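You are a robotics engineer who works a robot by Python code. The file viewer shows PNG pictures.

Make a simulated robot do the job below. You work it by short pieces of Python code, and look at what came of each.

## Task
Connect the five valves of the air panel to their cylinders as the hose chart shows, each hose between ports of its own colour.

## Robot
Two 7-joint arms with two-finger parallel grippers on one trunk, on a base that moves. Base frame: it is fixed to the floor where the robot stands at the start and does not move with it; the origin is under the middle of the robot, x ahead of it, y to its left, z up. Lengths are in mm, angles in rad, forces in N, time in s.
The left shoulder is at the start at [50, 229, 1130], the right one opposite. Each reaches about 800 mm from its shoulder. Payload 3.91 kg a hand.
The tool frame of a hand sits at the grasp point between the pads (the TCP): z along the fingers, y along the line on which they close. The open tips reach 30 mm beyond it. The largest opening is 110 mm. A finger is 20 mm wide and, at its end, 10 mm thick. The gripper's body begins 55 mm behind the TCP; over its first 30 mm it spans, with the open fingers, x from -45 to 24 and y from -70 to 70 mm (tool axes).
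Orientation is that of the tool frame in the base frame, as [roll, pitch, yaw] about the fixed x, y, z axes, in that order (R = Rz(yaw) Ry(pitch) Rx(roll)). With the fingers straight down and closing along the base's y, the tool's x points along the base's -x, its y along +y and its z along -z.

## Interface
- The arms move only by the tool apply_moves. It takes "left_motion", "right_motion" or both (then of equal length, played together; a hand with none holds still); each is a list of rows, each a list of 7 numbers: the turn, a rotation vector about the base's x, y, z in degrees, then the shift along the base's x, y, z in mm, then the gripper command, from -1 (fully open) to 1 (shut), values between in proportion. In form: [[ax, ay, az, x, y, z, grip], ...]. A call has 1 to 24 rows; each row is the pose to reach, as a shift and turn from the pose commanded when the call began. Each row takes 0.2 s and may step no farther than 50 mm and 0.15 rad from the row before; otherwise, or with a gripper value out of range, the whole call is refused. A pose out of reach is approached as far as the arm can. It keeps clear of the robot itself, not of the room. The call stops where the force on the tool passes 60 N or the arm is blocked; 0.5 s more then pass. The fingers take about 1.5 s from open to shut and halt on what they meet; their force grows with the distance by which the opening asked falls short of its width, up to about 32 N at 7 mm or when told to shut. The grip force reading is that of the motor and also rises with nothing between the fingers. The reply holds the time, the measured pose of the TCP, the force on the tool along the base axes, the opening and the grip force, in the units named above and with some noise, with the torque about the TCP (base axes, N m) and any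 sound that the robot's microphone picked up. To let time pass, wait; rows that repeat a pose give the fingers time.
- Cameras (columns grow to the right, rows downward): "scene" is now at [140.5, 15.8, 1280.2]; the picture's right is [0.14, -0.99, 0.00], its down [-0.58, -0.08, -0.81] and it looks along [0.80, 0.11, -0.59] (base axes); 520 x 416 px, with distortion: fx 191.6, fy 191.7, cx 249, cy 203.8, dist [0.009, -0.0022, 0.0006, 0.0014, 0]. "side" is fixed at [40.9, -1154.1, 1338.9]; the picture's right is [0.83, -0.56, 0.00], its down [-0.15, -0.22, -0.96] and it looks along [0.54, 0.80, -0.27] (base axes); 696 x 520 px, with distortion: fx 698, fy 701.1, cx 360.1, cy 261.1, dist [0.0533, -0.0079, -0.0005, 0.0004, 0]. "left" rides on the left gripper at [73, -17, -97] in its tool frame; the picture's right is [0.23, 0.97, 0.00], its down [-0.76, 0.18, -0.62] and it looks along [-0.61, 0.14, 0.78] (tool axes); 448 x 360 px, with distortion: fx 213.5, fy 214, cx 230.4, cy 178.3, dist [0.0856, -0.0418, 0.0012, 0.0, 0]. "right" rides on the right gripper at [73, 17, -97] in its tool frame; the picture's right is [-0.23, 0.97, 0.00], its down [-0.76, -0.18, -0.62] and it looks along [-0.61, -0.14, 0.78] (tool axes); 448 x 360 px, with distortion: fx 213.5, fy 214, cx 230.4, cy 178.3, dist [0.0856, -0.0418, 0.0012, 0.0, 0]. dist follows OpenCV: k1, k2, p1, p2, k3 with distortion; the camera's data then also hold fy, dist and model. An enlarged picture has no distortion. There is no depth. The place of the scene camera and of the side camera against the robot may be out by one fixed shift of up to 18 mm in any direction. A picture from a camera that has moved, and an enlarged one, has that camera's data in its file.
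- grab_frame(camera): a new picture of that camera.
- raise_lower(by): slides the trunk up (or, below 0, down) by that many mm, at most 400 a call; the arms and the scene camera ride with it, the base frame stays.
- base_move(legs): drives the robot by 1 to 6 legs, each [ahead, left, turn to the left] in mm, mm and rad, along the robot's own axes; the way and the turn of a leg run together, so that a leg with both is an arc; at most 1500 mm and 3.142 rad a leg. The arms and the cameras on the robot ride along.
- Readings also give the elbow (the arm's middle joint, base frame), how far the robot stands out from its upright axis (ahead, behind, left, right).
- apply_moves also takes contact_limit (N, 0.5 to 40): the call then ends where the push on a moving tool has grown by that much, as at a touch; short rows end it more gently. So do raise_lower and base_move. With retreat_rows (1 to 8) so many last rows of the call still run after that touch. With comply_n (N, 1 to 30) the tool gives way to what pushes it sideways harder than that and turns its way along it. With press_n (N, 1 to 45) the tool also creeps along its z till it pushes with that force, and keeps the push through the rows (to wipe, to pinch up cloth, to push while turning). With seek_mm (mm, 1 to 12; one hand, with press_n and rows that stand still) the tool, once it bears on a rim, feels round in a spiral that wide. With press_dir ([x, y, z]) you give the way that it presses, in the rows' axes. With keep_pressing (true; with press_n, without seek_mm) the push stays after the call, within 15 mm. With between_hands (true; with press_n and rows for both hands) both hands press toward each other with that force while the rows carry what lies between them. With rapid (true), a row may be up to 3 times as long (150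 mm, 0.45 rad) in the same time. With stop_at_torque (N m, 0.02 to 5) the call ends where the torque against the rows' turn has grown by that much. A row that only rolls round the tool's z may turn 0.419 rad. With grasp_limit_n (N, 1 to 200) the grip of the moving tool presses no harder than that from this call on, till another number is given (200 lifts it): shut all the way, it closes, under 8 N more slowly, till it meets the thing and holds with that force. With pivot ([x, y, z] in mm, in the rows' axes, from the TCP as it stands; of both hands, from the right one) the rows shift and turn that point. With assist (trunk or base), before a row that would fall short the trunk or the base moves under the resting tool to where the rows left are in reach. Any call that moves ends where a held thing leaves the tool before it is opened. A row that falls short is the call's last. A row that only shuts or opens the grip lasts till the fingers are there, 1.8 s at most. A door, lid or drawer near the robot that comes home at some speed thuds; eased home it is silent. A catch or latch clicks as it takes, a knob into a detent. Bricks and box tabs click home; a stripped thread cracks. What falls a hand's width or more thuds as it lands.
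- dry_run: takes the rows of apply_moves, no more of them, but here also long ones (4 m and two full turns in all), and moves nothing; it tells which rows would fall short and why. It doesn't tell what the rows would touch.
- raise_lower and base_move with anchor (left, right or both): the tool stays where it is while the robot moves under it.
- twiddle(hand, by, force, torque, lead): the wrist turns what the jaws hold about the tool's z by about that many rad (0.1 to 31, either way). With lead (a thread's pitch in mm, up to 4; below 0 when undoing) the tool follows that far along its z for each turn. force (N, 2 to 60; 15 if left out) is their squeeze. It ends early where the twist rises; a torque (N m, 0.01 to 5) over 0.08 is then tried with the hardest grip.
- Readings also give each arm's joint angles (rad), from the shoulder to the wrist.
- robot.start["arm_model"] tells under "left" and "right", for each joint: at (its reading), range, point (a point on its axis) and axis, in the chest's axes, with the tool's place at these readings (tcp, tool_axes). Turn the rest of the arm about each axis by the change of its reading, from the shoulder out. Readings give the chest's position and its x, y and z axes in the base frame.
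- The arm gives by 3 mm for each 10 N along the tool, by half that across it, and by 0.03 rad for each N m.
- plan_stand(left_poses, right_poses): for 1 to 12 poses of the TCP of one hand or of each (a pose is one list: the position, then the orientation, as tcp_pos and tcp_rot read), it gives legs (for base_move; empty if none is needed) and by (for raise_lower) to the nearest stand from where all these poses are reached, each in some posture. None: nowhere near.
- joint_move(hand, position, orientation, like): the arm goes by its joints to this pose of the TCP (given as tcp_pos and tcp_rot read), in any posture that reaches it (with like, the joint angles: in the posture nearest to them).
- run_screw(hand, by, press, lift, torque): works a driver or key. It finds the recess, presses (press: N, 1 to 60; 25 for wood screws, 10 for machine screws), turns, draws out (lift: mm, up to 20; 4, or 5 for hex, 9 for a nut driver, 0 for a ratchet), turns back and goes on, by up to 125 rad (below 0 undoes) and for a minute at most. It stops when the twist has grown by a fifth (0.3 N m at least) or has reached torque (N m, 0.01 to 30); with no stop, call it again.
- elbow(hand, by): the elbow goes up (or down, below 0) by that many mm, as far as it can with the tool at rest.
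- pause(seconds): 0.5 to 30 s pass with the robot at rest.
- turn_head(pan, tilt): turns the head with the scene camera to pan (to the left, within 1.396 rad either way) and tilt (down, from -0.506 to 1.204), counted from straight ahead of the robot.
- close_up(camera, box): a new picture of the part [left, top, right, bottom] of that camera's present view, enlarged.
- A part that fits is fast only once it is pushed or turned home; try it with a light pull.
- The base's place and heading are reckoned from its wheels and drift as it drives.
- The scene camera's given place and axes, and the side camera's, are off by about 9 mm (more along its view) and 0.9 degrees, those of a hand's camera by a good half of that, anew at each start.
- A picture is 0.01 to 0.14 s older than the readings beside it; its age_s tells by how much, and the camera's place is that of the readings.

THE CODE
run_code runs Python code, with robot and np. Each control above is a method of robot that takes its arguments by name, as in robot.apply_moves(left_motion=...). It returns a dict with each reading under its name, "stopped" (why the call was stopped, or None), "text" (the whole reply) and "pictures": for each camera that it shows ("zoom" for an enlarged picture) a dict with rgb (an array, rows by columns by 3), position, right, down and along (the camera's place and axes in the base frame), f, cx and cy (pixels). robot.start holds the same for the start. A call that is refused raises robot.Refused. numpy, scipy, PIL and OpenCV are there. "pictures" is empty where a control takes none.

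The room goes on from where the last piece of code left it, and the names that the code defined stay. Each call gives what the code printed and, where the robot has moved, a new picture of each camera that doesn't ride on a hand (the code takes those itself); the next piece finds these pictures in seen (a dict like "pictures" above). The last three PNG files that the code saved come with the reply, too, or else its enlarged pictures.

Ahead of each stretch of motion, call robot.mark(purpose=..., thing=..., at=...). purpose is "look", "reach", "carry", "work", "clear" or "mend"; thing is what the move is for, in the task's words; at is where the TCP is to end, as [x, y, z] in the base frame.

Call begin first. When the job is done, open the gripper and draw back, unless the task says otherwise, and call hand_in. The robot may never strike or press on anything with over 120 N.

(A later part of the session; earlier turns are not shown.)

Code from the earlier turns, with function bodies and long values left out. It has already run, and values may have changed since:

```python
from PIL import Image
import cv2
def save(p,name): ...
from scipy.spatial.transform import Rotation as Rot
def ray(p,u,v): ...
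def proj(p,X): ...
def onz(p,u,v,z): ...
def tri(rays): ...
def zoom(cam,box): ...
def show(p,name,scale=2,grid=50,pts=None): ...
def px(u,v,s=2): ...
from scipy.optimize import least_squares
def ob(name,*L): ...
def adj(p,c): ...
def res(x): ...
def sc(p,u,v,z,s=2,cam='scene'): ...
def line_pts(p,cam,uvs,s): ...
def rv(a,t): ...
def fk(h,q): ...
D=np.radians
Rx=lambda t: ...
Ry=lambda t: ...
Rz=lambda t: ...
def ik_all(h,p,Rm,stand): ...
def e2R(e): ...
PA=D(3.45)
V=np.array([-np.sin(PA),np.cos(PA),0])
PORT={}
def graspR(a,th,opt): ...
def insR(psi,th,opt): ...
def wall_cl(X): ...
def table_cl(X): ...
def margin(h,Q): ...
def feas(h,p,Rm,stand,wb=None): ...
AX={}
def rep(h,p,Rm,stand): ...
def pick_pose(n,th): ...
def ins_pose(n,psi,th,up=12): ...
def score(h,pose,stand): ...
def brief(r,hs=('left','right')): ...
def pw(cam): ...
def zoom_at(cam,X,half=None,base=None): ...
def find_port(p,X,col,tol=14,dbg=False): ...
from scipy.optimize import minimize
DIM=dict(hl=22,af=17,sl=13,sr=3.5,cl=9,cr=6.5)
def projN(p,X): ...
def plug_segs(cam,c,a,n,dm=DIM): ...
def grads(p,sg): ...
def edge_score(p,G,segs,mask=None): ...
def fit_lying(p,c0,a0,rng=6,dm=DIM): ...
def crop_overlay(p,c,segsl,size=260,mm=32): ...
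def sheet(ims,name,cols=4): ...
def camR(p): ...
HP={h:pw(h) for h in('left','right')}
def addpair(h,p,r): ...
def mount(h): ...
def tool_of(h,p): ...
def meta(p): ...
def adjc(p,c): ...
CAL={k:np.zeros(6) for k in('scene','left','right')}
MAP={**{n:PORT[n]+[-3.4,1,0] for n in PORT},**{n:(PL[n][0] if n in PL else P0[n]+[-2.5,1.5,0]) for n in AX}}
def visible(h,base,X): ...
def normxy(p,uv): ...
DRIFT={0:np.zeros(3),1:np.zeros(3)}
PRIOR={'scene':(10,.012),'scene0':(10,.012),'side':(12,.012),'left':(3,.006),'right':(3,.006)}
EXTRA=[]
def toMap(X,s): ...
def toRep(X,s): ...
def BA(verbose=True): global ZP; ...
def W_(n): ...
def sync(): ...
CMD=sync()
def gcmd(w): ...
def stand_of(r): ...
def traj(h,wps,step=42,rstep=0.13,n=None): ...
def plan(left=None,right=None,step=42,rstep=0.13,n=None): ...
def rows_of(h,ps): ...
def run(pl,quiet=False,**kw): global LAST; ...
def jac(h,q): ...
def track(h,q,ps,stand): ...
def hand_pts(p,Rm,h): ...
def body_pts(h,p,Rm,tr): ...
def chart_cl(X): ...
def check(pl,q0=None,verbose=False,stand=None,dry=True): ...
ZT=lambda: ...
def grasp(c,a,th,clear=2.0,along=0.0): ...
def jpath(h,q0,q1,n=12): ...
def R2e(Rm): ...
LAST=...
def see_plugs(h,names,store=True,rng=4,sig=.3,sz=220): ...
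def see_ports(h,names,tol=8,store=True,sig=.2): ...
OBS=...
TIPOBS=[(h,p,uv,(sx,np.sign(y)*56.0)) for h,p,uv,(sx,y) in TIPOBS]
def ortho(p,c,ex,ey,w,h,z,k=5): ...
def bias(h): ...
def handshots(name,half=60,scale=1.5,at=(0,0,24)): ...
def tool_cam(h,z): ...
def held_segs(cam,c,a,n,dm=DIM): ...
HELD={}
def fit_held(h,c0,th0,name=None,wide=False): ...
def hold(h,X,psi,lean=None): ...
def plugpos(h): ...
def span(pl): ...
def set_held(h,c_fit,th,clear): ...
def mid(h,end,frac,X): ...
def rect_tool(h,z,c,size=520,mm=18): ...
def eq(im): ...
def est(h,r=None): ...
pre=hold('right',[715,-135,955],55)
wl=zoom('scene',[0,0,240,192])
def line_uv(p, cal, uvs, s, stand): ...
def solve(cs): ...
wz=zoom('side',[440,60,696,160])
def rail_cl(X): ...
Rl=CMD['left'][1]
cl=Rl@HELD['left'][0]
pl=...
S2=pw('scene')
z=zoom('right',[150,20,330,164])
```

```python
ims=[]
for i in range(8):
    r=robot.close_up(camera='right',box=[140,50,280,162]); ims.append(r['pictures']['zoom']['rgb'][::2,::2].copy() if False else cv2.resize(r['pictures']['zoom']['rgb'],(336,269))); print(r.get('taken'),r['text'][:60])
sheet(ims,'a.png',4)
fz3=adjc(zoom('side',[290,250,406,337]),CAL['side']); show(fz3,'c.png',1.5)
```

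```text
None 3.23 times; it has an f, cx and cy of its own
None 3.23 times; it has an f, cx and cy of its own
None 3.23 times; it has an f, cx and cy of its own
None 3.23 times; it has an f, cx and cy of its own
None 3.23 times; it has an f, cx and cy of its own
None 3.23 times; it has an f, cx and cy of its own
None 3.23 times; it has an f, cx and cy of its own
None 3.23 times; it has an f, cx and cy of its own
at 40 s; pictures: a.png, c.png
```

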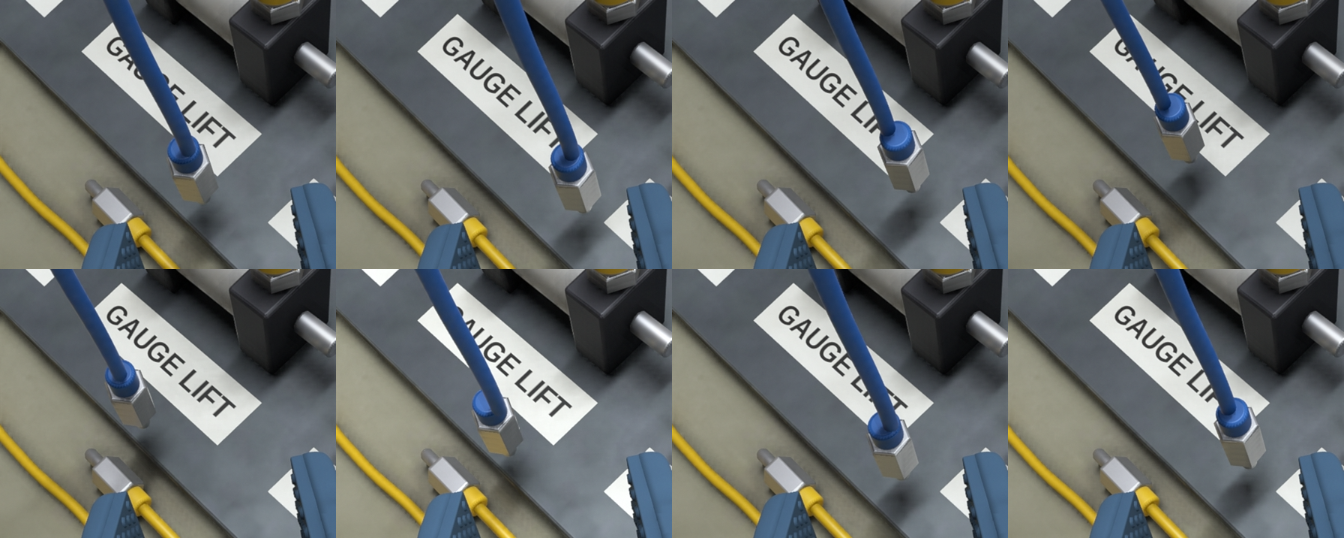

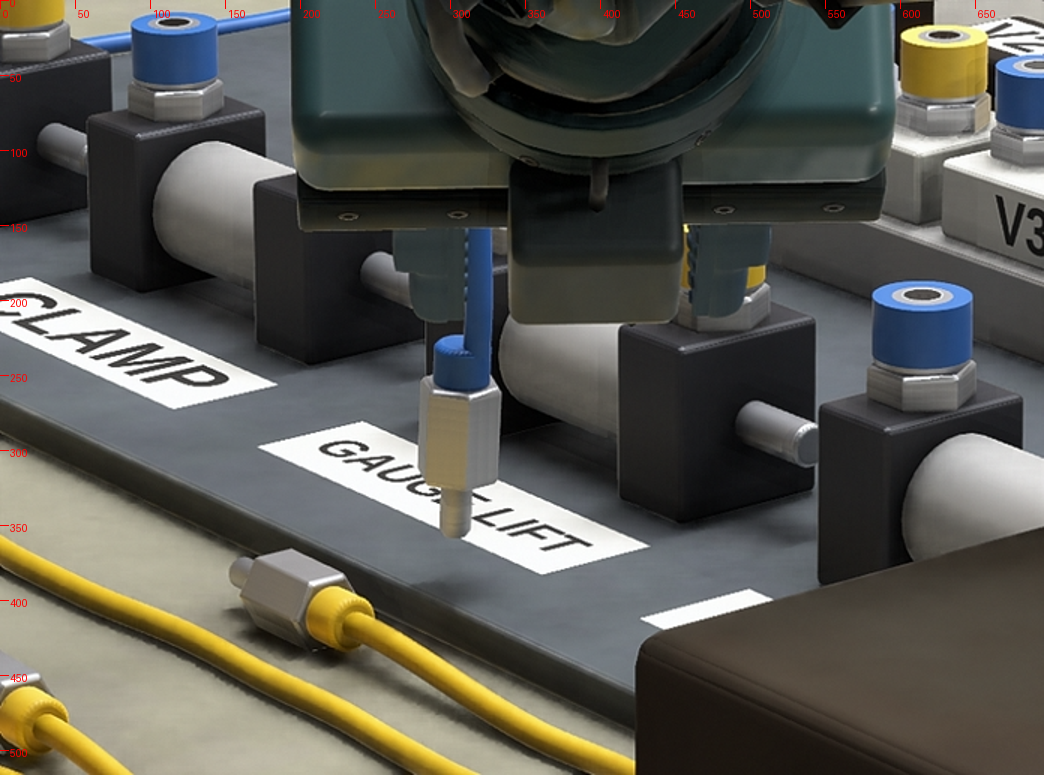

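```python
o,d=ray(fz3,*px(455,535,1.5))
for y in(-70,-85,-100): print(o+d*(y-o[1])/d[1])
tipz=(o+d*(-80-o[1])/d[1])[2]; drop=tipz-858+2; print(drop)
p,Rl=CMD['left']
r=run(plan(left=[(p+[0,0,-drop],Rl,1)],step=8))
ims=[]
for i in range(3):
    fz2=adjc(zoom('right',[150,70,270,166]),CAL['right']); ims.append(fz2['rgb'])
sheet(ims,'b.png',3)
S2=pw('scene'); fz=adjc(zoom_at('scene',[745,-85,885],base=adjc(S2,CAL['scene'])),CAL['scene']); show(fz,'a.png')
fz3=adjc(zoom('side',[290,255,406,342]),CAL['side']); show(fz3,'c.png',1.5)
```

```text
[723.6 -70.  871.9]
[714.2 -85.  878.2]
[ 704.8 -100.   884.5]
20.113499415881506
t 43.8 stopped: None | base [288.7, -108.4, 0.06] chest [286.6, -107.0, 1221.8]
  l [701.1, -1.4, 1269.1] F [-0.2, 0.6, -0.5] w 17.2 g 32.4 q [2.15, 0.74, -1.54, 1.95, -1.26, 1.31, 0.21] E [516.1, 328.7, 1353.8]
   ["left joints allow a turn about the tool's z of: [3.142, -3.316]"]
   err l [0.1 0.3 0.4] [0.03, -0.02, 0.0]
at 44 s; pictures: scene, side, b.png, a.png, c.png
```

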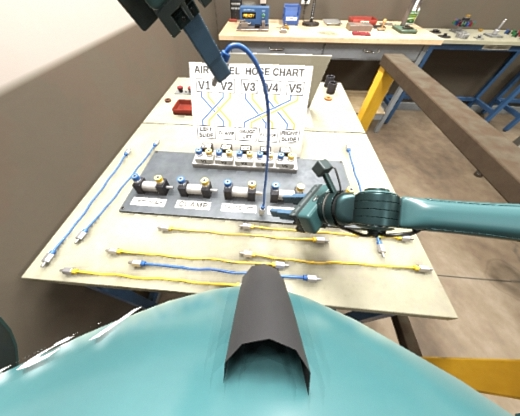

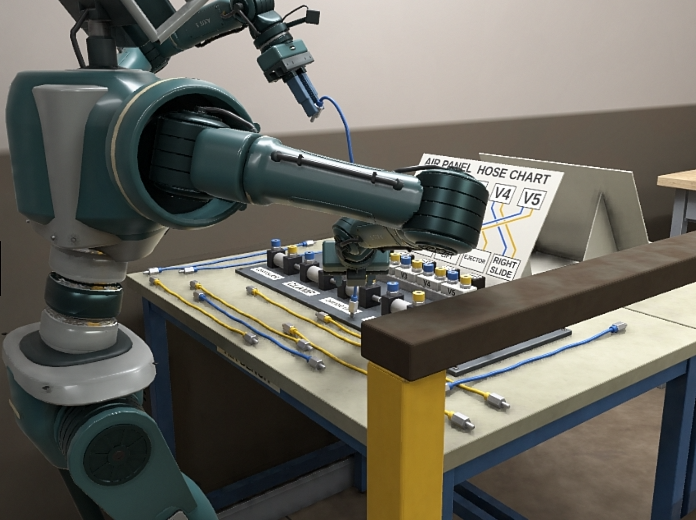

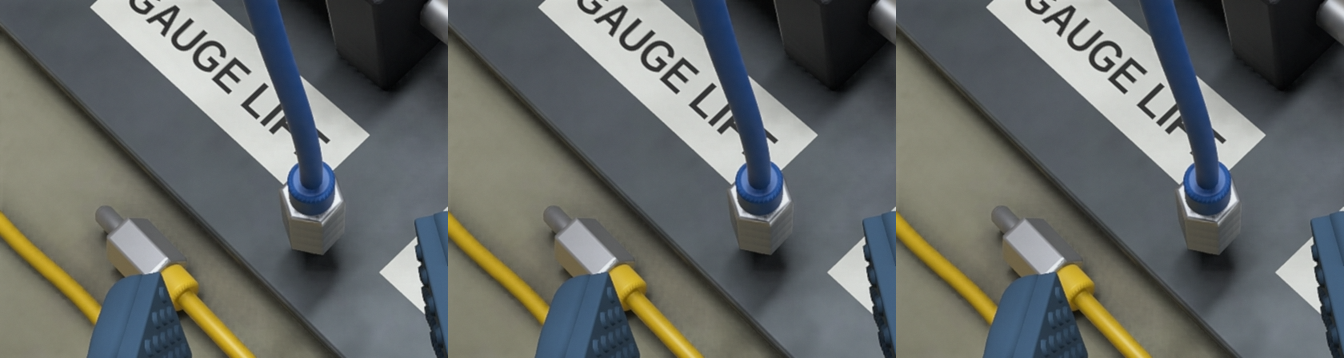

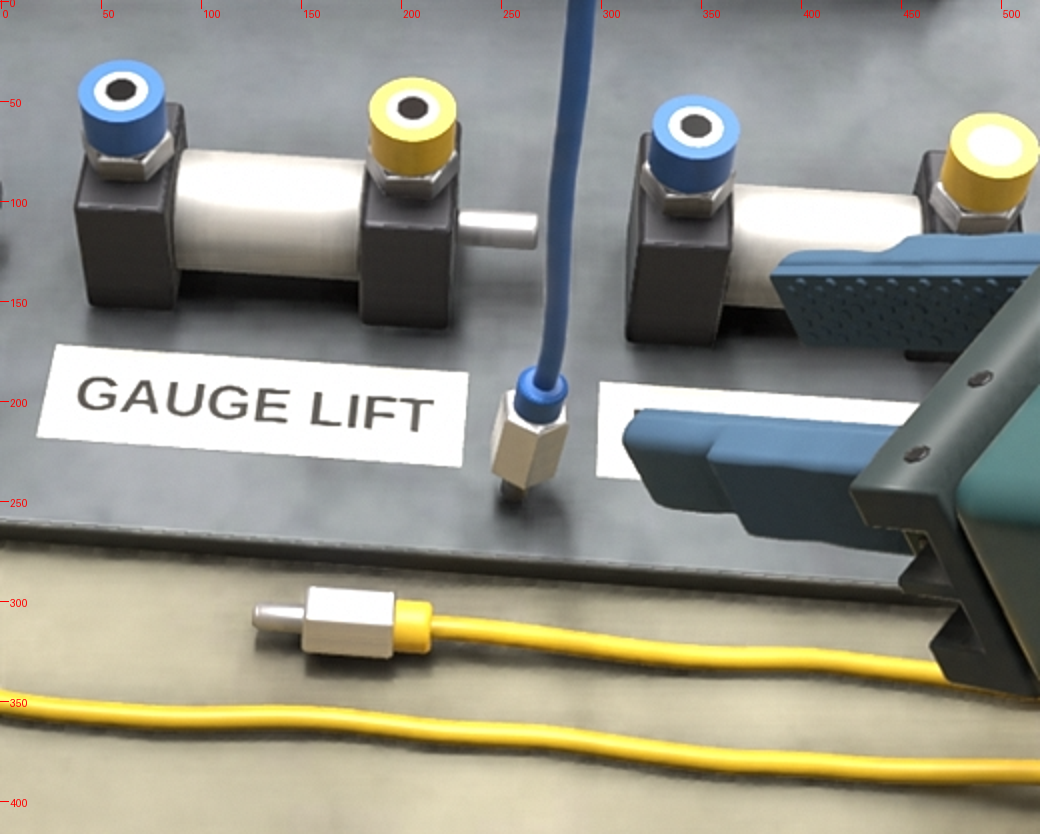

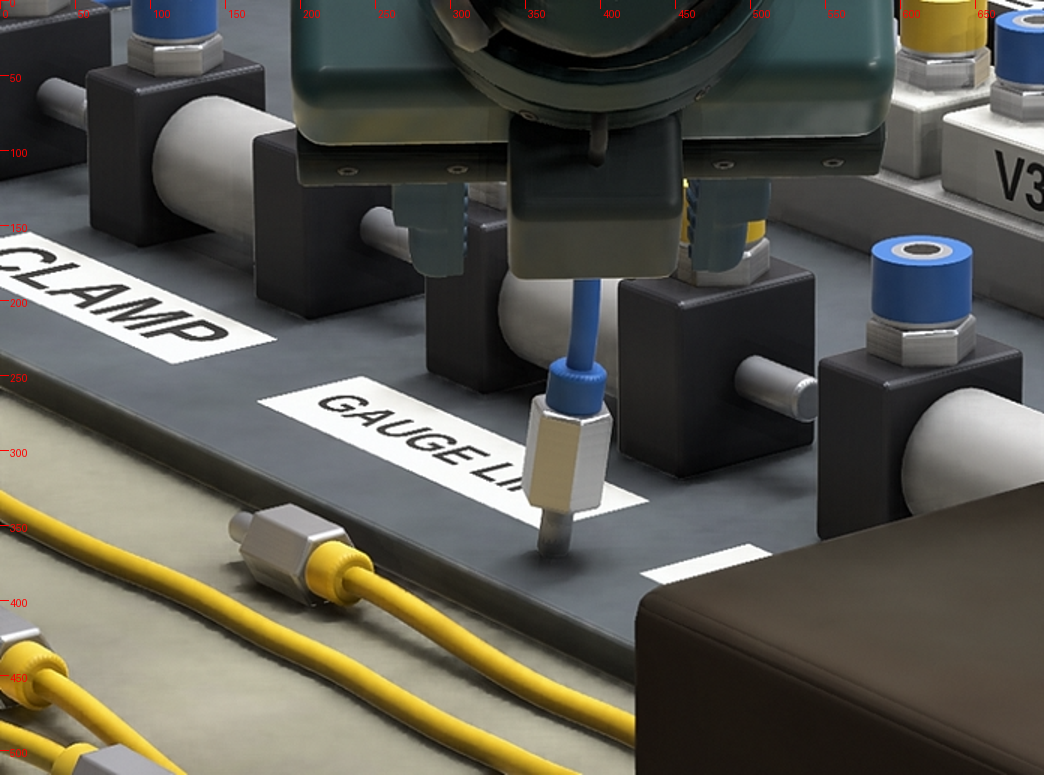

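```python
def fit_free(pics,c0,a0,rolls=np.arange(0,60,10)):
    a0=a0/np.linalg.norm(a0); e1=np.cross(a0,[.3,.9,.3]); e1/=np.linalg.norm(e1); e2=np.cross(a0,e1)
    def mk(x):
        Rr=Rot.from_rotvec((x[3]*e1+x[4]*e2)/15).as_matrix(); a=Rr@a0; return c0+x[:3],a,rv(a,x[5]/9)@Rr@e1
    def sh(k,x):
        p=pics[k]
        if k==0: return p
        q=dict(p); q['position']=p['position']+x[4+2*k]*p['right']+x[5+2*k]*p['down']; return q
    nx=6+2*(len(pics)-1)
    def f(x):
        c,a,n=mk(x); return -sum(edge_score(sh(k,x),G[k],plug_segs(p['position'],c,a,n)) for k,p in enumerate(pics))+.02*np.sum(np.array(x[6:])**2)
    sc_=[p['f']/((c0-p['position'])@p['along']) for p in pics]; best=None
    G1=[grads(p,max(1,s*.6)) for p,s in zip(pics,sc_)]; G2=[grads(p,max(.9,s*.3)) for p,s in zip(pics,sc_)]
    for ro in rolls:
        x=np.zeros(nx); x[5]=D(ro)*9
        for G in(G1,G2): s=minimize(f,x,method='Powell',options=dict(xtol=.05,ftol=1e-3,maxfev=500,direc=np.eye(nx)*.4)); x=s.x
        if best is None or s.fun<best.fun: best=s
    x=best.x; c,a,n=mk(x); print('fit',c,a.round(3).tolist(),n.round(2).tolist(),'offs',x[6:],best.fun)
    return c,a,n,[crop_overlay(sh(k,x),c,plug_segs(p['position'],c,a,n),400,28) for k,p in enumerate(pics)]
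tip,_=tri([ray(fz,*px(512,494)),ray(fz3,*px(554,551,1.5))]); top,_=tri([ray(fz,*px(543,385)),ray(fz3,*px(579,369,1.5))]); print(tip,top,np.linalg.norm(top-tip))
a0=(tip-top)/np.linalg.norm(tip-top); c0=top+a0*20
c,a,n,ims=fit_free([fz,fz2,fz3],c0,a0,rolls=(0,20,40)); sheet(ims,'a.png',3)
b=np.cross(a,n)
for k in range(3):
    f_=np.cos(k*np.pi/3)*n+np.sin(k*np.pi/3)*b; print('flat normal az',np.degrees(np.arctan2(f_[1],f_[0])).round(1),f_[2].round(2))
```

```text
[739.7 -84.1 859. ] [743.4 -89.  901.1] 42.58947990730755
fit [742.4 -87.2 882.6] [-0.085, 0.124, -0.989] [0.91, -0.39, -0.13] offs [ 0.7  2.7  1.  -0.1] -11.279963841804255
flat normal az -23.2 -0.13
flat normal az -83.8 -0.13
flat normal az -143.5 -0.01
at 44 s; pictures: a.png
```

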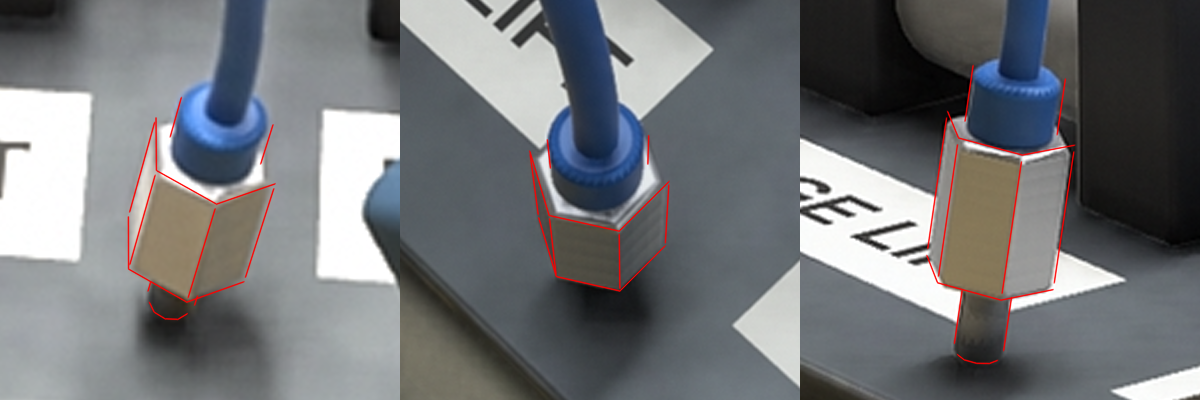

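```python
see_ports('right',['GLy','EJb','EJy','GLb'])
cw=c-0.7*(0.7*fz2['right']+2.7*fz2['down'])
th=D(38); a_t=np.array([-np.cos(th),0,np.sin(th)]); y_w=n*np.sign(n@CMD['right'][1][:,1])
Rg=np.c_[a,y_w,np.cross(a,y_w)]@np.c_[a_t,[0,1,0],np.cross(a_t,[0,1,0])].T
ct=np.array([-2.5,0,25]); pg=cw-Rg@ct
pl=plan(right=[(pg-Rg[:,2]*35+[0,0,5],Rg,gcmd(36)),(pg,Rg,gcmd(34))],step=22); check(pl,dry=False)
robot.mark(purpose='mend',thing='blue hose plug that slipped out',at=pg.round().tolist())
r=run(pl)
c_,a_,im=fit_held('right',ct,38,wide=True)
fz3=adjc(zoom('side',[290,255,406,342]),CAL['side']); show(fz3,'c.png',1.5); sheet([im],'a.png',1)
```

```text
r ports {'GLy': [2.2, 3.5], 'EJb': [2.3, 2.3], 'EJy': [2.3, 1.2]}
rows 6 arm-arm 199@0
 r err 0.1 margin 0.32(j5@0) wall 607 rail 30 chart 135 chest 146 lowest 895 q_end [1.3, 0.7, -1.96, 1.81, -2.38, 0.1, 0.62] E [ 599.2 -503.1 1148.5]
t 46.0 stopped: None | base [288.7, -108.4, 0.06] chest [286.7, -107.0, 1221.8]
  r [736.1, -102.5, 898.3] F [0.1, -0.8, -0.3] w 35.0 g 0.0 q [1.29, 0.7, -1.95, 1.81, -2.36, 0.12, 0.59] E [600.7, -503.6, 1144.1]
   ["right joints allow a turn about the tool's z of: [3.84, -4.014]"]
   err r [-0.5 -0.3  0. ] [0.09, 0.1, -0.09]
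 held r c [-5.1 -0.6 28.7] tilt 36.4 yaw -1.4 roll 23.0 score 3.45 tip [-24.4  -1.2  43. ]
at 46 s; pictures: scene, side, c.png, a.png
```

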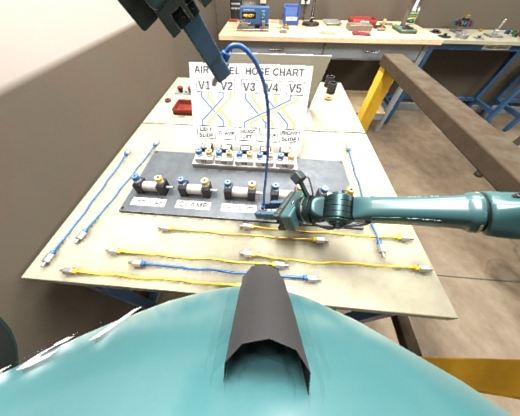

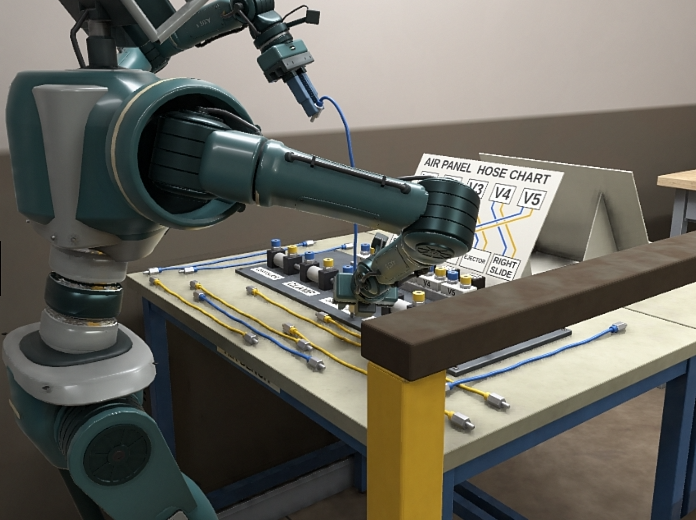

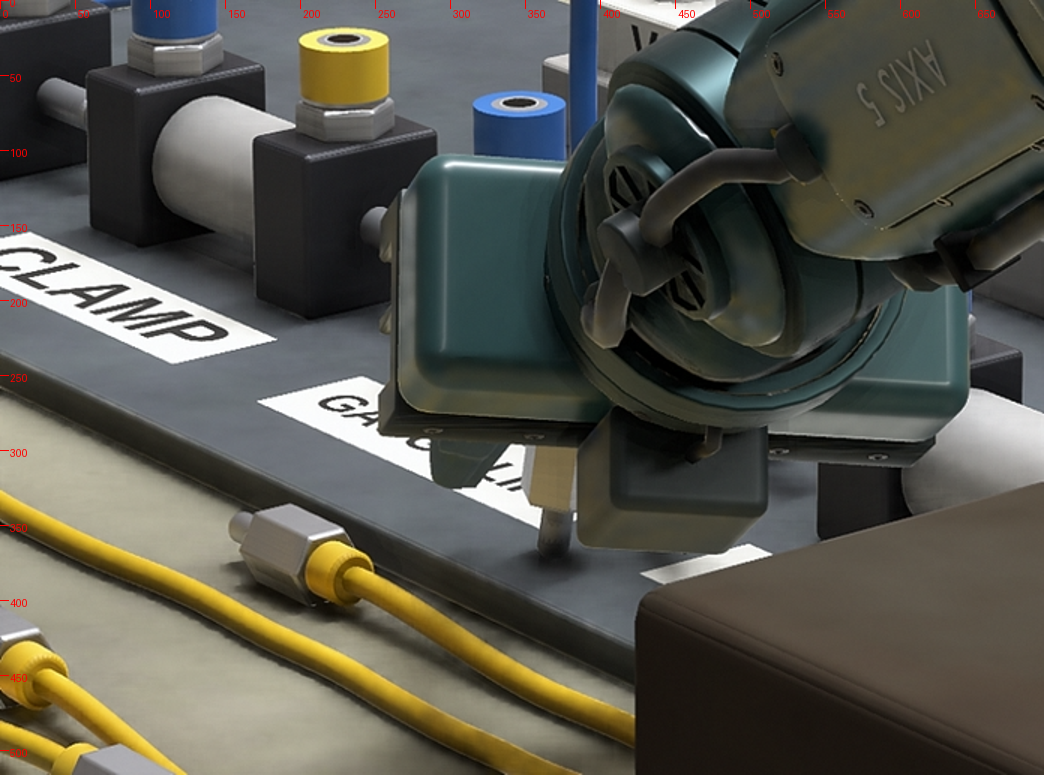

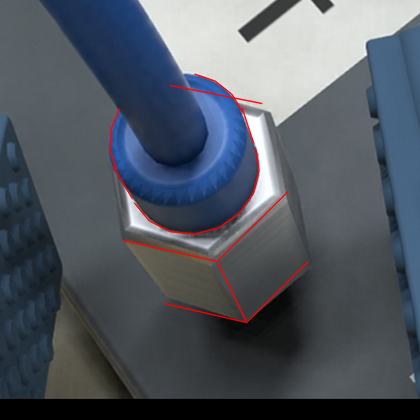

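```python
r=run({'right':[(CMD['right'][0],CMD['right'][1],1.0)]*2})
c_,a_,im=fit_held('right',ct,38,wide=True); sheet([im],'a.png',1)
REF={'right':zoom('right',[170,90,270,170])}
print([(o[0],o[1],o[4]) for o in OBS[-12:]])
```

```text
t 46.9 stopped: None | base [288.7, -108.4, 0.06] chest [286.6, -107.0, 1221.8]
  r [736.1, -102.6, 898.4] F [-0.5, -0.4, -0.1] w 14.8 g 31.9 q [1.29, 0.7, -1.95, 1.81, -2.36, 0.12, 0.59] E [600.7, -503.6, 1144.1]
   ["right joints allow a turn about the tool's z of: [3.84, -4.014]"]
   err r [-0.6 -0.3  0.1] [0.09, 0.09, -0.09]
 held r c [-4.7 -0.4 29.1] tilt 36.6 yaw 1.1 roll 2.0 score 3.36 tip [-23.9   0.1  43.4]
[('left', 1, 'H1L'), ('left', 1, 'H9N'), ('left', 1, 'H10N'), ('left', 1, 'LSb'), ('left', 1, 'H5L'), ('left', 1, 'H3L'), ('right', 1, 'H5R'), ('right', 1, 'H3R'), ('right', 1, 'H2R'), ('right', 1, 'GLy'), ('right', 1, 'EJb'), ('right', 1, 'EJy')]
at 47 s; pictures: scene, side, a.png
```

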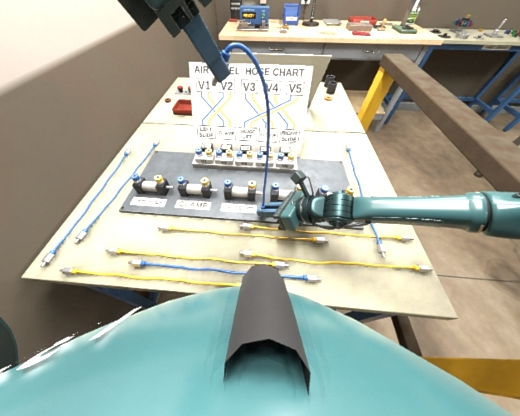

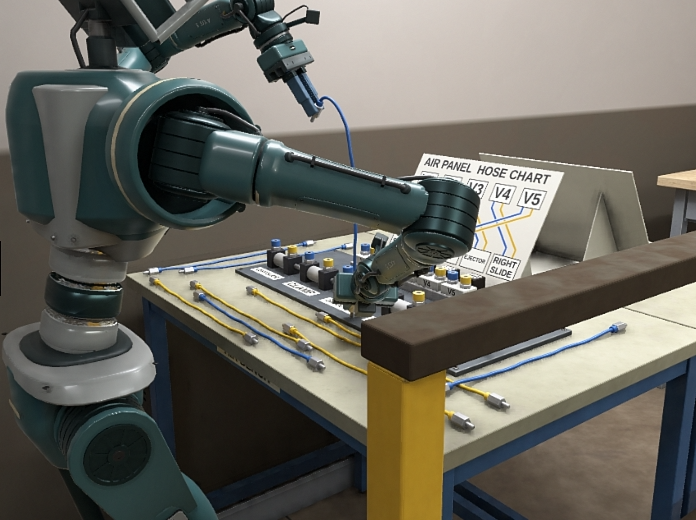

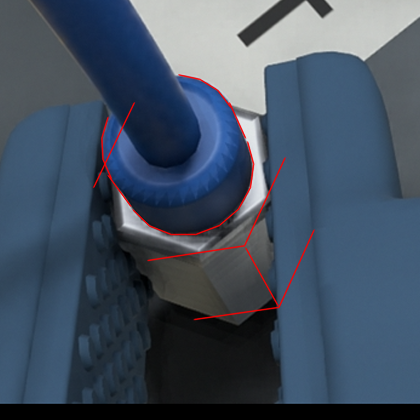

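```python
from scipy.sparse import lil_matrix
see_ports('right',['GLy','GLb','EJb','CLy','CLb'])
see_ports('left',list(PORT))
def BA(verbose=True):
    cn=list(PRIOR); ss=[s for s in DRIFT if s!=1]; ln=[n for n in MAP]; li={n:i for i,n in enumerate(ln)}
    ci=np.array([cn.index('scene0' if (o[0]=='scene' and o[1]==0) else o[0]) for o in OBS]); si=np.array([(ss.index(o[1])+1 if o[1]!=1 else 0) for o in OBS])
    keys=[(o[0],)+tuple(np.round(o[2]['position'],1)) for o in OBS]; vk=list(dict.fromkeys(keys)); vi_=np.array([vk.index(k) for k in keys])
    Rc=np.array([camR(o[2]) for o in OBS]); pc=np.array([o[2]['position'] for o in OBS]); xy=np.array([normxy(o[2],o[3]) for o in OBS]); L=np.array([li[o[4]] for o in OBS]); sg=np.array([o[5] for o in OBS])
    isP=np.array([n in PORT for n in ln]); isH=np.array([n in AX for n in ln]); nc=len(cn)*6; ns=len(ss)*3; nv=len(vk)*6
    tips=[(cn.index(h),*mount(h),normxy(p,uv),sx,y) for h,p,uv,(sx,y) in TIPOBS]
    X0=np.array([MAP[n] for n in ln]); vn=[f'V{i//2+1}'+'by'[i%2] for i in range(10)]; vi=[li[n] for n in vn]; bi=[li[n+'b'] for n in('LS','CL','GL','EJ','RS')]; yi=[li[n+'y'] for n in('LS','CL','GL','EJ','RS')]
    def res(x,parts=False):
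        C=x[:nc].reshape(-1,6); Dd=np.r_[np.zeros((1,3)),x[nc:nc+ns].reshape(-1,3)]; Nn=x[nc+ns:nc+ns+nv].reshape(-1,6); X=x[nc+ns+nv:-4].reshape(-1,3); zP,zH,tw,tz=x[-4:]
        dR=Rot.from_rotvec(C[:,3:]).as_matrix(); d=Dd[si]; Y=X[L]-np.c_[700+d[:,0],d[:,1],0*d[:,0]]; c_,s_=np.cos(d[:,2]),np.sin(d[:,2])
        Y=np.c_[c_*Y[:,0]+s_*Y[:,1]+700,-s_*Y[:,0]+c_*Y[:,1],Y[:,2]]-pc-Nn[vi_,:3]; Y=Y-np.cross(Nn[vi_,3:],Y)
        c=np.einsum('nji,nj->ni',Rc,Y)-C[ci,:3]; c=np.einsum('nji,nj->ni',dR[ci],c)
        e=(c[:,:2]-xy*c[:,2:3]); r=[(e/sg[:,None]).ravel()]; et=[]
        for k,Rm,t,m,sx,y in tips:
            c2=dR[k].T@(Rm.T@(np.array([sx*tw,y,tz])-t)-C[k,:3]); et+=list(c2[:2]-m*c2[2])
        r+=[np.array(et)/.5,[(tw-10)/.5,(tz-30)/.5],(X[isP,2]-zP)/.1,(X[isH,2]-zH)/.2,((X-X0)/50).ravel(),np.diff(X[vi],2,axis=0).ravel()/.05,np.diff(X[bi],2,axis=0).ravel()/.05,np.diff(X[yi]-X[bi],axis=0).ravel()/.05]
        r+=[(C[i,:3]/PRIOR[k][0]) for i,k in enumerate(cn)]+[(C[i,3:]/PRIOR[k][1]) for i,k in enumerate(cn)]+[(Dd[1:]/[8,8,.01]).ravel(),(Nn/[.6,.6,.6,.002,.002,.002]).ravel()]
        for n,s,P,sig_ in EXTRA:
            dd=Dd[ss.index(s)+1 if s!=1 else 0]; Yr=(X[li[n]]-[700+dd[0],dd[1],0])@Rz(dd[2])+[700,0,0]; r.append(np.nan_to_num(Yr-P)/sig_)
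        return (e,np.array(et),Nn) if parts else np.concatenate(r)
    x0=np.r_[np.concatenate([CAL[k] for k in cn]),np.concatenate([DRIFT[s] for s in ss]),np.zeros(nv),X0.ravel(),X0[isP,2].mean(),X0[isH,2].mean(),10,30]
    sol=least_squares(res,x0,x_scale='jac',loss='soft_l1',f_scale=2.0,max_nfev=25); x=sol.x
    for i,k in enumerate(cn): CAL[k]=x[6*i:6*i+6]
    for i,s in enumerate(ss): DRIFT[s]=x[nc+3*i:nc+3*i+3]
    X=x[nc+ns+nv:-4].reshape(-1,3)
    for n in ln: MAP[n]=X[li[n]].copy()
    sd=np.sqrt(np.diag(np.linalg.pinv(sol.jac.T@sol.jac))); e,et,Nn=res(x,True)
    if verbose:
        for i,k in enumerate(cn): print(k,CAL[k][:3],np.degrees(CAL[k][3:]).round(2).tolist(),'rms',np.sqrt(np.mean(e[ci==i]**2)).round(2),(ci==i).sum(),'sd',sd[6*i:6*i+3])
        print('tips rms',et.std().round(2),'z/tip',x[-4:],'sd',sd[-4:],{s:(DRIFT[s]*[1,1,57.3]).round(2).tolist() for s in ss}); print('shift',(X-X0)[isP].mean(0),'GLb',MAP['GLb'])
        if verbose>1:
            for k,nn in zip(vk,Nn): print('   ',k[0],np.array(k[1:]),nn[:3],np.degrees(nn[3:]).round(2).tolist())
        print('outliers',[(OBS[i][0],OBS[i][1],OBS[i][4],e[i].round(1).tolist()) for i in np.where(np.linalg.norm(e,axis=1)>4*sg)[0]])
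BA(2)
```

```text
r ports {'EJb': [2.2, 0.8]}
  l ports {'V1b': [2.6, -0.3], 'V1y': [2.6, -0.3], 'V2b': [2.6, -0.5], 'V2y': [2.6, -0.5], 'V3b': [2.7, -0.6], 'V3y': [2.7, -0.8], 'V4b': [2.7, -1.0], 'V4y': [2.6, -1.2], 'V5b': [2.6, -1.3], 'LSy': [2.0, -0.4], 'CLb': [2.0, -0.4], 'GLb': [2.0, -0.5], 'GLy': [1.8, -0.6], 'EJb': [1.9, -0.9], 'EJy': [1.9, -1.4], 'RSb': [1.8, -1.8]}
scene [ 7.1 -3.8  0.3] [0.04, 0.49, 0.4] rms 0.12 35 sd [0.9 0.8 0.8]
scene0 [8.7 0.9 0.8] [0.24, 0.41, 0.49] rms 0.73 28 sd [2.  1.3 1.3]
side [-4.2 13.1  9.2] [0.25, -0.04, 0.06] rms 0.43 27 sd [4.  1.6 2.3]
left [ 1.3 -3.4  1.8] [-0.28, 0.04, 0.13] rms 0.26 56 sd [0.3 0.4 0.5]
right [ 0.7 -0.6 -3.8] [-0.04, -0.05, -0.38] rms 0.22 34 sd [0.4 0.4 0.5]
tips rms 0.33 z/tip [924.6 857.    9.9  30. ] sd [0.6 0.6 0.2 0.4] {0: [1.91, -0.23, 0.23]}
shift [0.6 0.6 1.2] GLb [804.1  26.4 924.6]
    scene [ 408.6  -90.5 1364.7] [ 0. -0.  0.] [-0.0, -0.0, -0.02]
    scene [ 140.5   15.8 1280.2] [ 0. -0. -0.] [0.0, -0.01, -0.02]
    side [   40.9 -1154.1  1338.9] [-0.  0. -0.] [0.01, -0.0, 0.0]
    right [ 302.2 -165.  1314.7] [ 0.   0.  -0.3] [0.01, 0.07, -0.0]
    left [ 244.4  136.6 1226.3] [-0.  -0.   0.1] [0.04, -0.02, 0.02]
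    left [ 523.8   43.  1341.3] [-0.2  0.5 -0. ] [0.03, 0.04, -0.01]
    right [ 599.1 -254.4 1429. ] [-0.   0.5  1. ] [-0.02, -0.04, 0.02]
    left [ 641.3  155.6 1056.6] [-0.   0.1  0.5] [0.02, 0.0, -0.02]
    left [640.7 157.5 972.4] [-0.  -0.1 -0.1] [-0.01, 0.0, 0.0]
    right [653.6 -32.9 954.7] [ 0.5 -0.5  0.2] [-0.05, -0.03, 0.08]
    right [ 703.2 -184.  1085.4] [ 0.  -0.4 -0.6] [-0.09, 0.03, -0.04]
    right [ 749.1 -154.7 1010. ] [-0.3  0.2 -0.1] [0.01, 0.02, 0.01]
    left [ 709.3  -12.7 1390.4] [-0.  -0.3 -0.5] [0.02, 0.05, 0.02]
outliers [('left', 1, 'V5b', [-1.1, -0.7])]
at 47 s; pictures: 324_zoom.png, 325_zoom.png, 326_zoom.png
```

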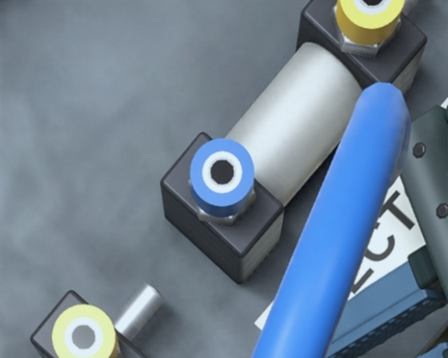

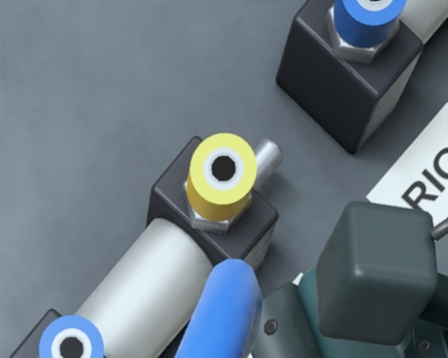

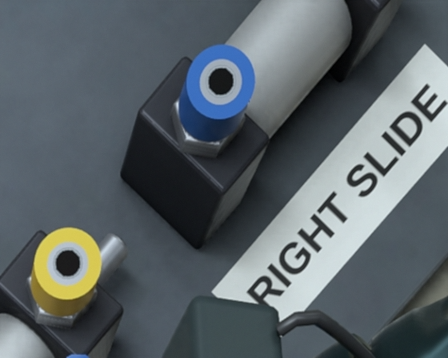

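```python
for k in DIM: DIM[k]=DIM[k]*0.972
HELD['left']=(np.array([2.8,0,26.1]),HELD['left'][1]); HELD['right']=(np.array([-3.0,0,25.3]),np.array([-np.cos(D(37.3)),0,np.sin(D(37.3))]))
def hd(psi): return np.array([np.cos(D(psi)+PA),np.sin(D(psi)+PA),0])
TIPD=23.4
def prehover(h,port,psi,back=22,up=26): return hold(h,W_(port)-hd(psi)*back+[0,0,TIPD+up],psi)
eR=prehover('right','V5b',50); eL=hold('left',[860,150,1110],-50)
pl=plan(left=[mid('left',eL,.4,[745,70,1215]),eL],right=[mid('right',eR,.6,[760,-100,975]),mid('right',eR,.9,[860,-125,1000]),eR],step=32); check(pl,verbose=True,dry=False); span(pl)
```

```text
rows 11 arm-arm 209@2
 l err 0.0 margin 0.48(j4@3) wall 38 rail 582 chart 135 chest 169 lowest 1117 q_end [1.55, 1.14, -1.57, 1.67, -1.05, 0.61, -0.62] E [ 454.4  406.1 1219.1]
     [2.14, 0.79, -1.54, 1.97, -1.27, 1.29, 0.2] 0.0 [ 506.3  341.9 1347. ]
     [2.1, 0.9, -1.54, 2.01, -1.29, 1.24, 0.15] 0.0 [ 489.9  364.2 1327.9]
     [2.05, 0.99, -1.54, 2.03, -1.31, 1.18, 0.08] 0.0 [ 472.7  382.7 1308.3]
     [1.99, 1.08, -1.55, 2.03, -1.32, 1.1, 0.01] 0.0 [ 456.4  396.8 1289.5]
     [1.93, 1.14, -1.56, 2.01, -1.32, 1.02, -0.06] 0.0 [ 444.6  405.6 1274.2]
     [1.87, 1.18, -1.57, 1.98, -1.31, 0.93, -0.15] 0.0 [ 436.8  410.9 1261.9]
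     [1.8, 1.2, -1.58, 1.93, -1.28, 0.85, -0.24] 0.0 [ 433.5  413.4 1251.7]
     [1.73, 1.2, -1.59, 1.87, -1.24, 0.76, -0.34] 0.0 [ 434.8  413.7 1242.7]
     [1.66, 1.19, -1.59, 1.79, -1.17, 0.69, -0.45] 0.0 [ 440.4  411.9 1233.8]
     [1.59, 1.16, -1.58, 1.71, -1.09, 0.63, -0.57] 0.0 [ 449.6  408.3 1223.9]
     [1.55, 1.14, -1.57, 1.67, -1.05, 0.61, -0.62] 0.0 [ 454.4  406.1 1219.1]
 r err 0.2 margin 0.49(j4@3) wall 608 rail 38 chart 114 chest 182 lowest 908 q_end [1.49, 0.58, -1.82, 1.3, -1.23, 0.38, -0.39] E [ 627.7 -469.3 1195. ]
     [1.31, 0.72, -1.93, 1.84, -2.36, 0.15, 0.6] 0.0 [ 596.4 -508.2 1151.2]
     [1.34, 0.76, -1.88, 1.92, -2.35, 0.26, 0.63] 0.0 [ 592.4 -517.4 1161.2]
     [1.38, 0.78, -1.83, 1.99, -2.34, 0.36, 0.66] 0.0 [ 590.  -524.  1173.5]
     [1.44, 0.8, -1.8, 2.02, -2.32, 0.45, 0.7] 0.0 [ 589.2 -527.9 1186.9]
     [1.52, 0.78, -1.85, 1.96, -2.2, 0.42, 0.63] 0.0 [ 594.2 -523.9 1204.4]
     [1.59, 0.75, -1.9, 1.86, -2.06, 0.37, 0.53] 0.0 [ 600.8 -516.1 1220.3]
     [1.65, 0.71, -1.97, 1.76, -1.89, 0.31, 0.4] 0.0 [ 608.  -505.2 1234.7]
     [1.69, 0.66, -2.04, 1.64, -1.63, 0.25, 0.18] 0.2 [ 615.7 -492.1 1244.5]
     [1.63, 0.63, -1.97, 1.5, -1.4, 0.29, -0.11] 0.0 [ 621.2 -484.1 1228.7]
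     [1.53, 0.6, -1.86, 1.36, -1.27, 0.35, -0.32] 0.0 [ 625.8 -474.7 1205. ]
     [1.49, 0.58, -1.82, 1.3, -1.23, 0.38, -0.39] 0.0 [ 627.7 -469.3 1195. ]
 hose need [417, 387, 360, 339, 335, 337, 343, 353, 365, 377, 382]
at 47 s; pictures: none, as the robot has not moved
```

```python
eL=hold('left',[865,130,1100],-50)
pl=plan(left=[mid('left',eL,.4,[745,60,1205]),eL],right=[mid('right',eR,.6,[760,-100,975]),mid('right',eR,.9,[860,-125,1000]),eR],step=30)
robot.mark(purpose='carry',thing='blue hose to V5 blue port',at=hold('right',W_('V5b')+[0,0,11],50)[0].round().tolist())
r=run(pl)
def fit_held(h,c0,th0,wide=False,rolls=None):
    Rm,t=mount(h); base=dict(HP[h]); base['position']=t; base['right'],base['down'],base['along']=Rm.T
    u,v=proj(adjc(base,CAL[h]),c0); z=tool_cam(h,zoom(h,[round(u-42),round(v-37),round(u+42),round(v+30)]))
    if rolls is None: rolls=(D(30)*9,) if LAST[h+'_gripper_width']<15.6 else (-2.4,0,2.4,4.7)
    def mk(x):
        th=D(th0)+x[3]/15; a=np.array([-np.cos(th),x[5]/15,np.sin(th)]); a/=np.linalg.norm(a); n0=np.array([-np.sin(th),0,-np.cos(th)]); n0-=a*(n0@a); n0/=np.linalg.norm(n0)
        vd=(c0-z['position']); vd/=np.linalg.norm(vd); e=np.cross([0,1,0],vd); e/=np.linalg.norm(e)
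        return c0+x[0]*e+np.array([0,x[1],0])+x[2]*vd*3,a,rv(a,x[4]/9)@n0
    def f(x):
        c,a,n=mk(x); return -edge_score(z,G,held_segs(z['position'],c,a,n))+(c[1]/1.0)**2*.01+(x[5]/.4)**2*.01+(x[2])**2*.02
    G=grads(z,4); x=min(([i,0,0,k,j,0] for i in np.arange(-4,4.1,.7) for j in rolls for k in((-4,-2,0,2,4) if wide else (0,))),key=f)
    for sg in(3,1.5):
        G=grads(z,sg); s=minimize(f,x,method='Nelder-Mead',options=dict(initial_simplex=np.array(x)+np.r_[np.zeros((1,6)),np.eye(6)*.4],xatol=.02,fatol=1e-4,maxfev=700)); x=s.x
    c,a,n=mk(x); print(' held',h[0],'c',c,'tilt',np.degrees(np.arctan2(a[2],-a[0])).round(1),'yaw',np.degrees(a[1]).round(1),'roll',np.degrees(x[4]/9).round(0),'score',round(-s.fun,2),'tip',c+a*TIPD)
    return c,a,crop_overlay(z,c,held_segs(z['position'],c,a,n),420,22)
c_,a_,im=fit_held('right',HELD['right'][0],37.3); c2,a2,im2=fit_held('left',HELD['left'][0],30); sheet([im,im2],'a.png',2)
o=see_ports('right',['V5b','V5y','V4y','V4b','V3y','V3b'])
show(zoom('right',[130,20,330,180]),'b.png'); fz3=adjc(zoom('side',[390,225,506,312]),CAL['side']); show(fz3,'c.png',1.5)
```

```text
t 49.8 stopped: None | base [288.7, -108.3, 0.06] chest [286.5, -107.0, 1222.3]
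  l [849.3, 147.0, 1110.7] F [-0.2, -0.5, 0.0] w 17.1 g 32.6 q [1.53, 1.1, -1.57, 1.69, -1.12, 0.56, -0.55] E [468.7, 401.0, 1214.4]
  r [933.7, -157.9, 990.9] F [-0.1, 1.4, 0.4] w 14.8 g 32.6 q [1.5, 0.58, -1.83, 1.31, -1.25, 0.36, -0.36] E [625.1, -470.2, 1196.2]
   ["left joints allow a turn about the tool's z of: [2.443, -4.363]", "right joints allow a turn about the tool's z of: [4.887, -2.618]"]
   err l [0.4 0.6 0.3] [0.02, -0.2, 0.3]
   err r [-0.8 -0.1  1.2] [0.01, -0.11, -0.09]
 held r c [-3.1 -0.2 26.3] tilt 36.0 yaw 0.6 roll 30.0 score 3.68 tip [-22.1   0.   40. ]
 held l c [ 1.5  0.1 27.5] tilt 28.9 yaw -0.1 roll 0.0 score 3.94 tip [-19.    0.1  38.8]
  r ports {'V4b': [0.5, 0.3], 'V3y': [0.5, 0.6], 'V3b': [0.4, 0.9]}
at 50 s; pictures: scene, side, a.png, b.png, c.png
```

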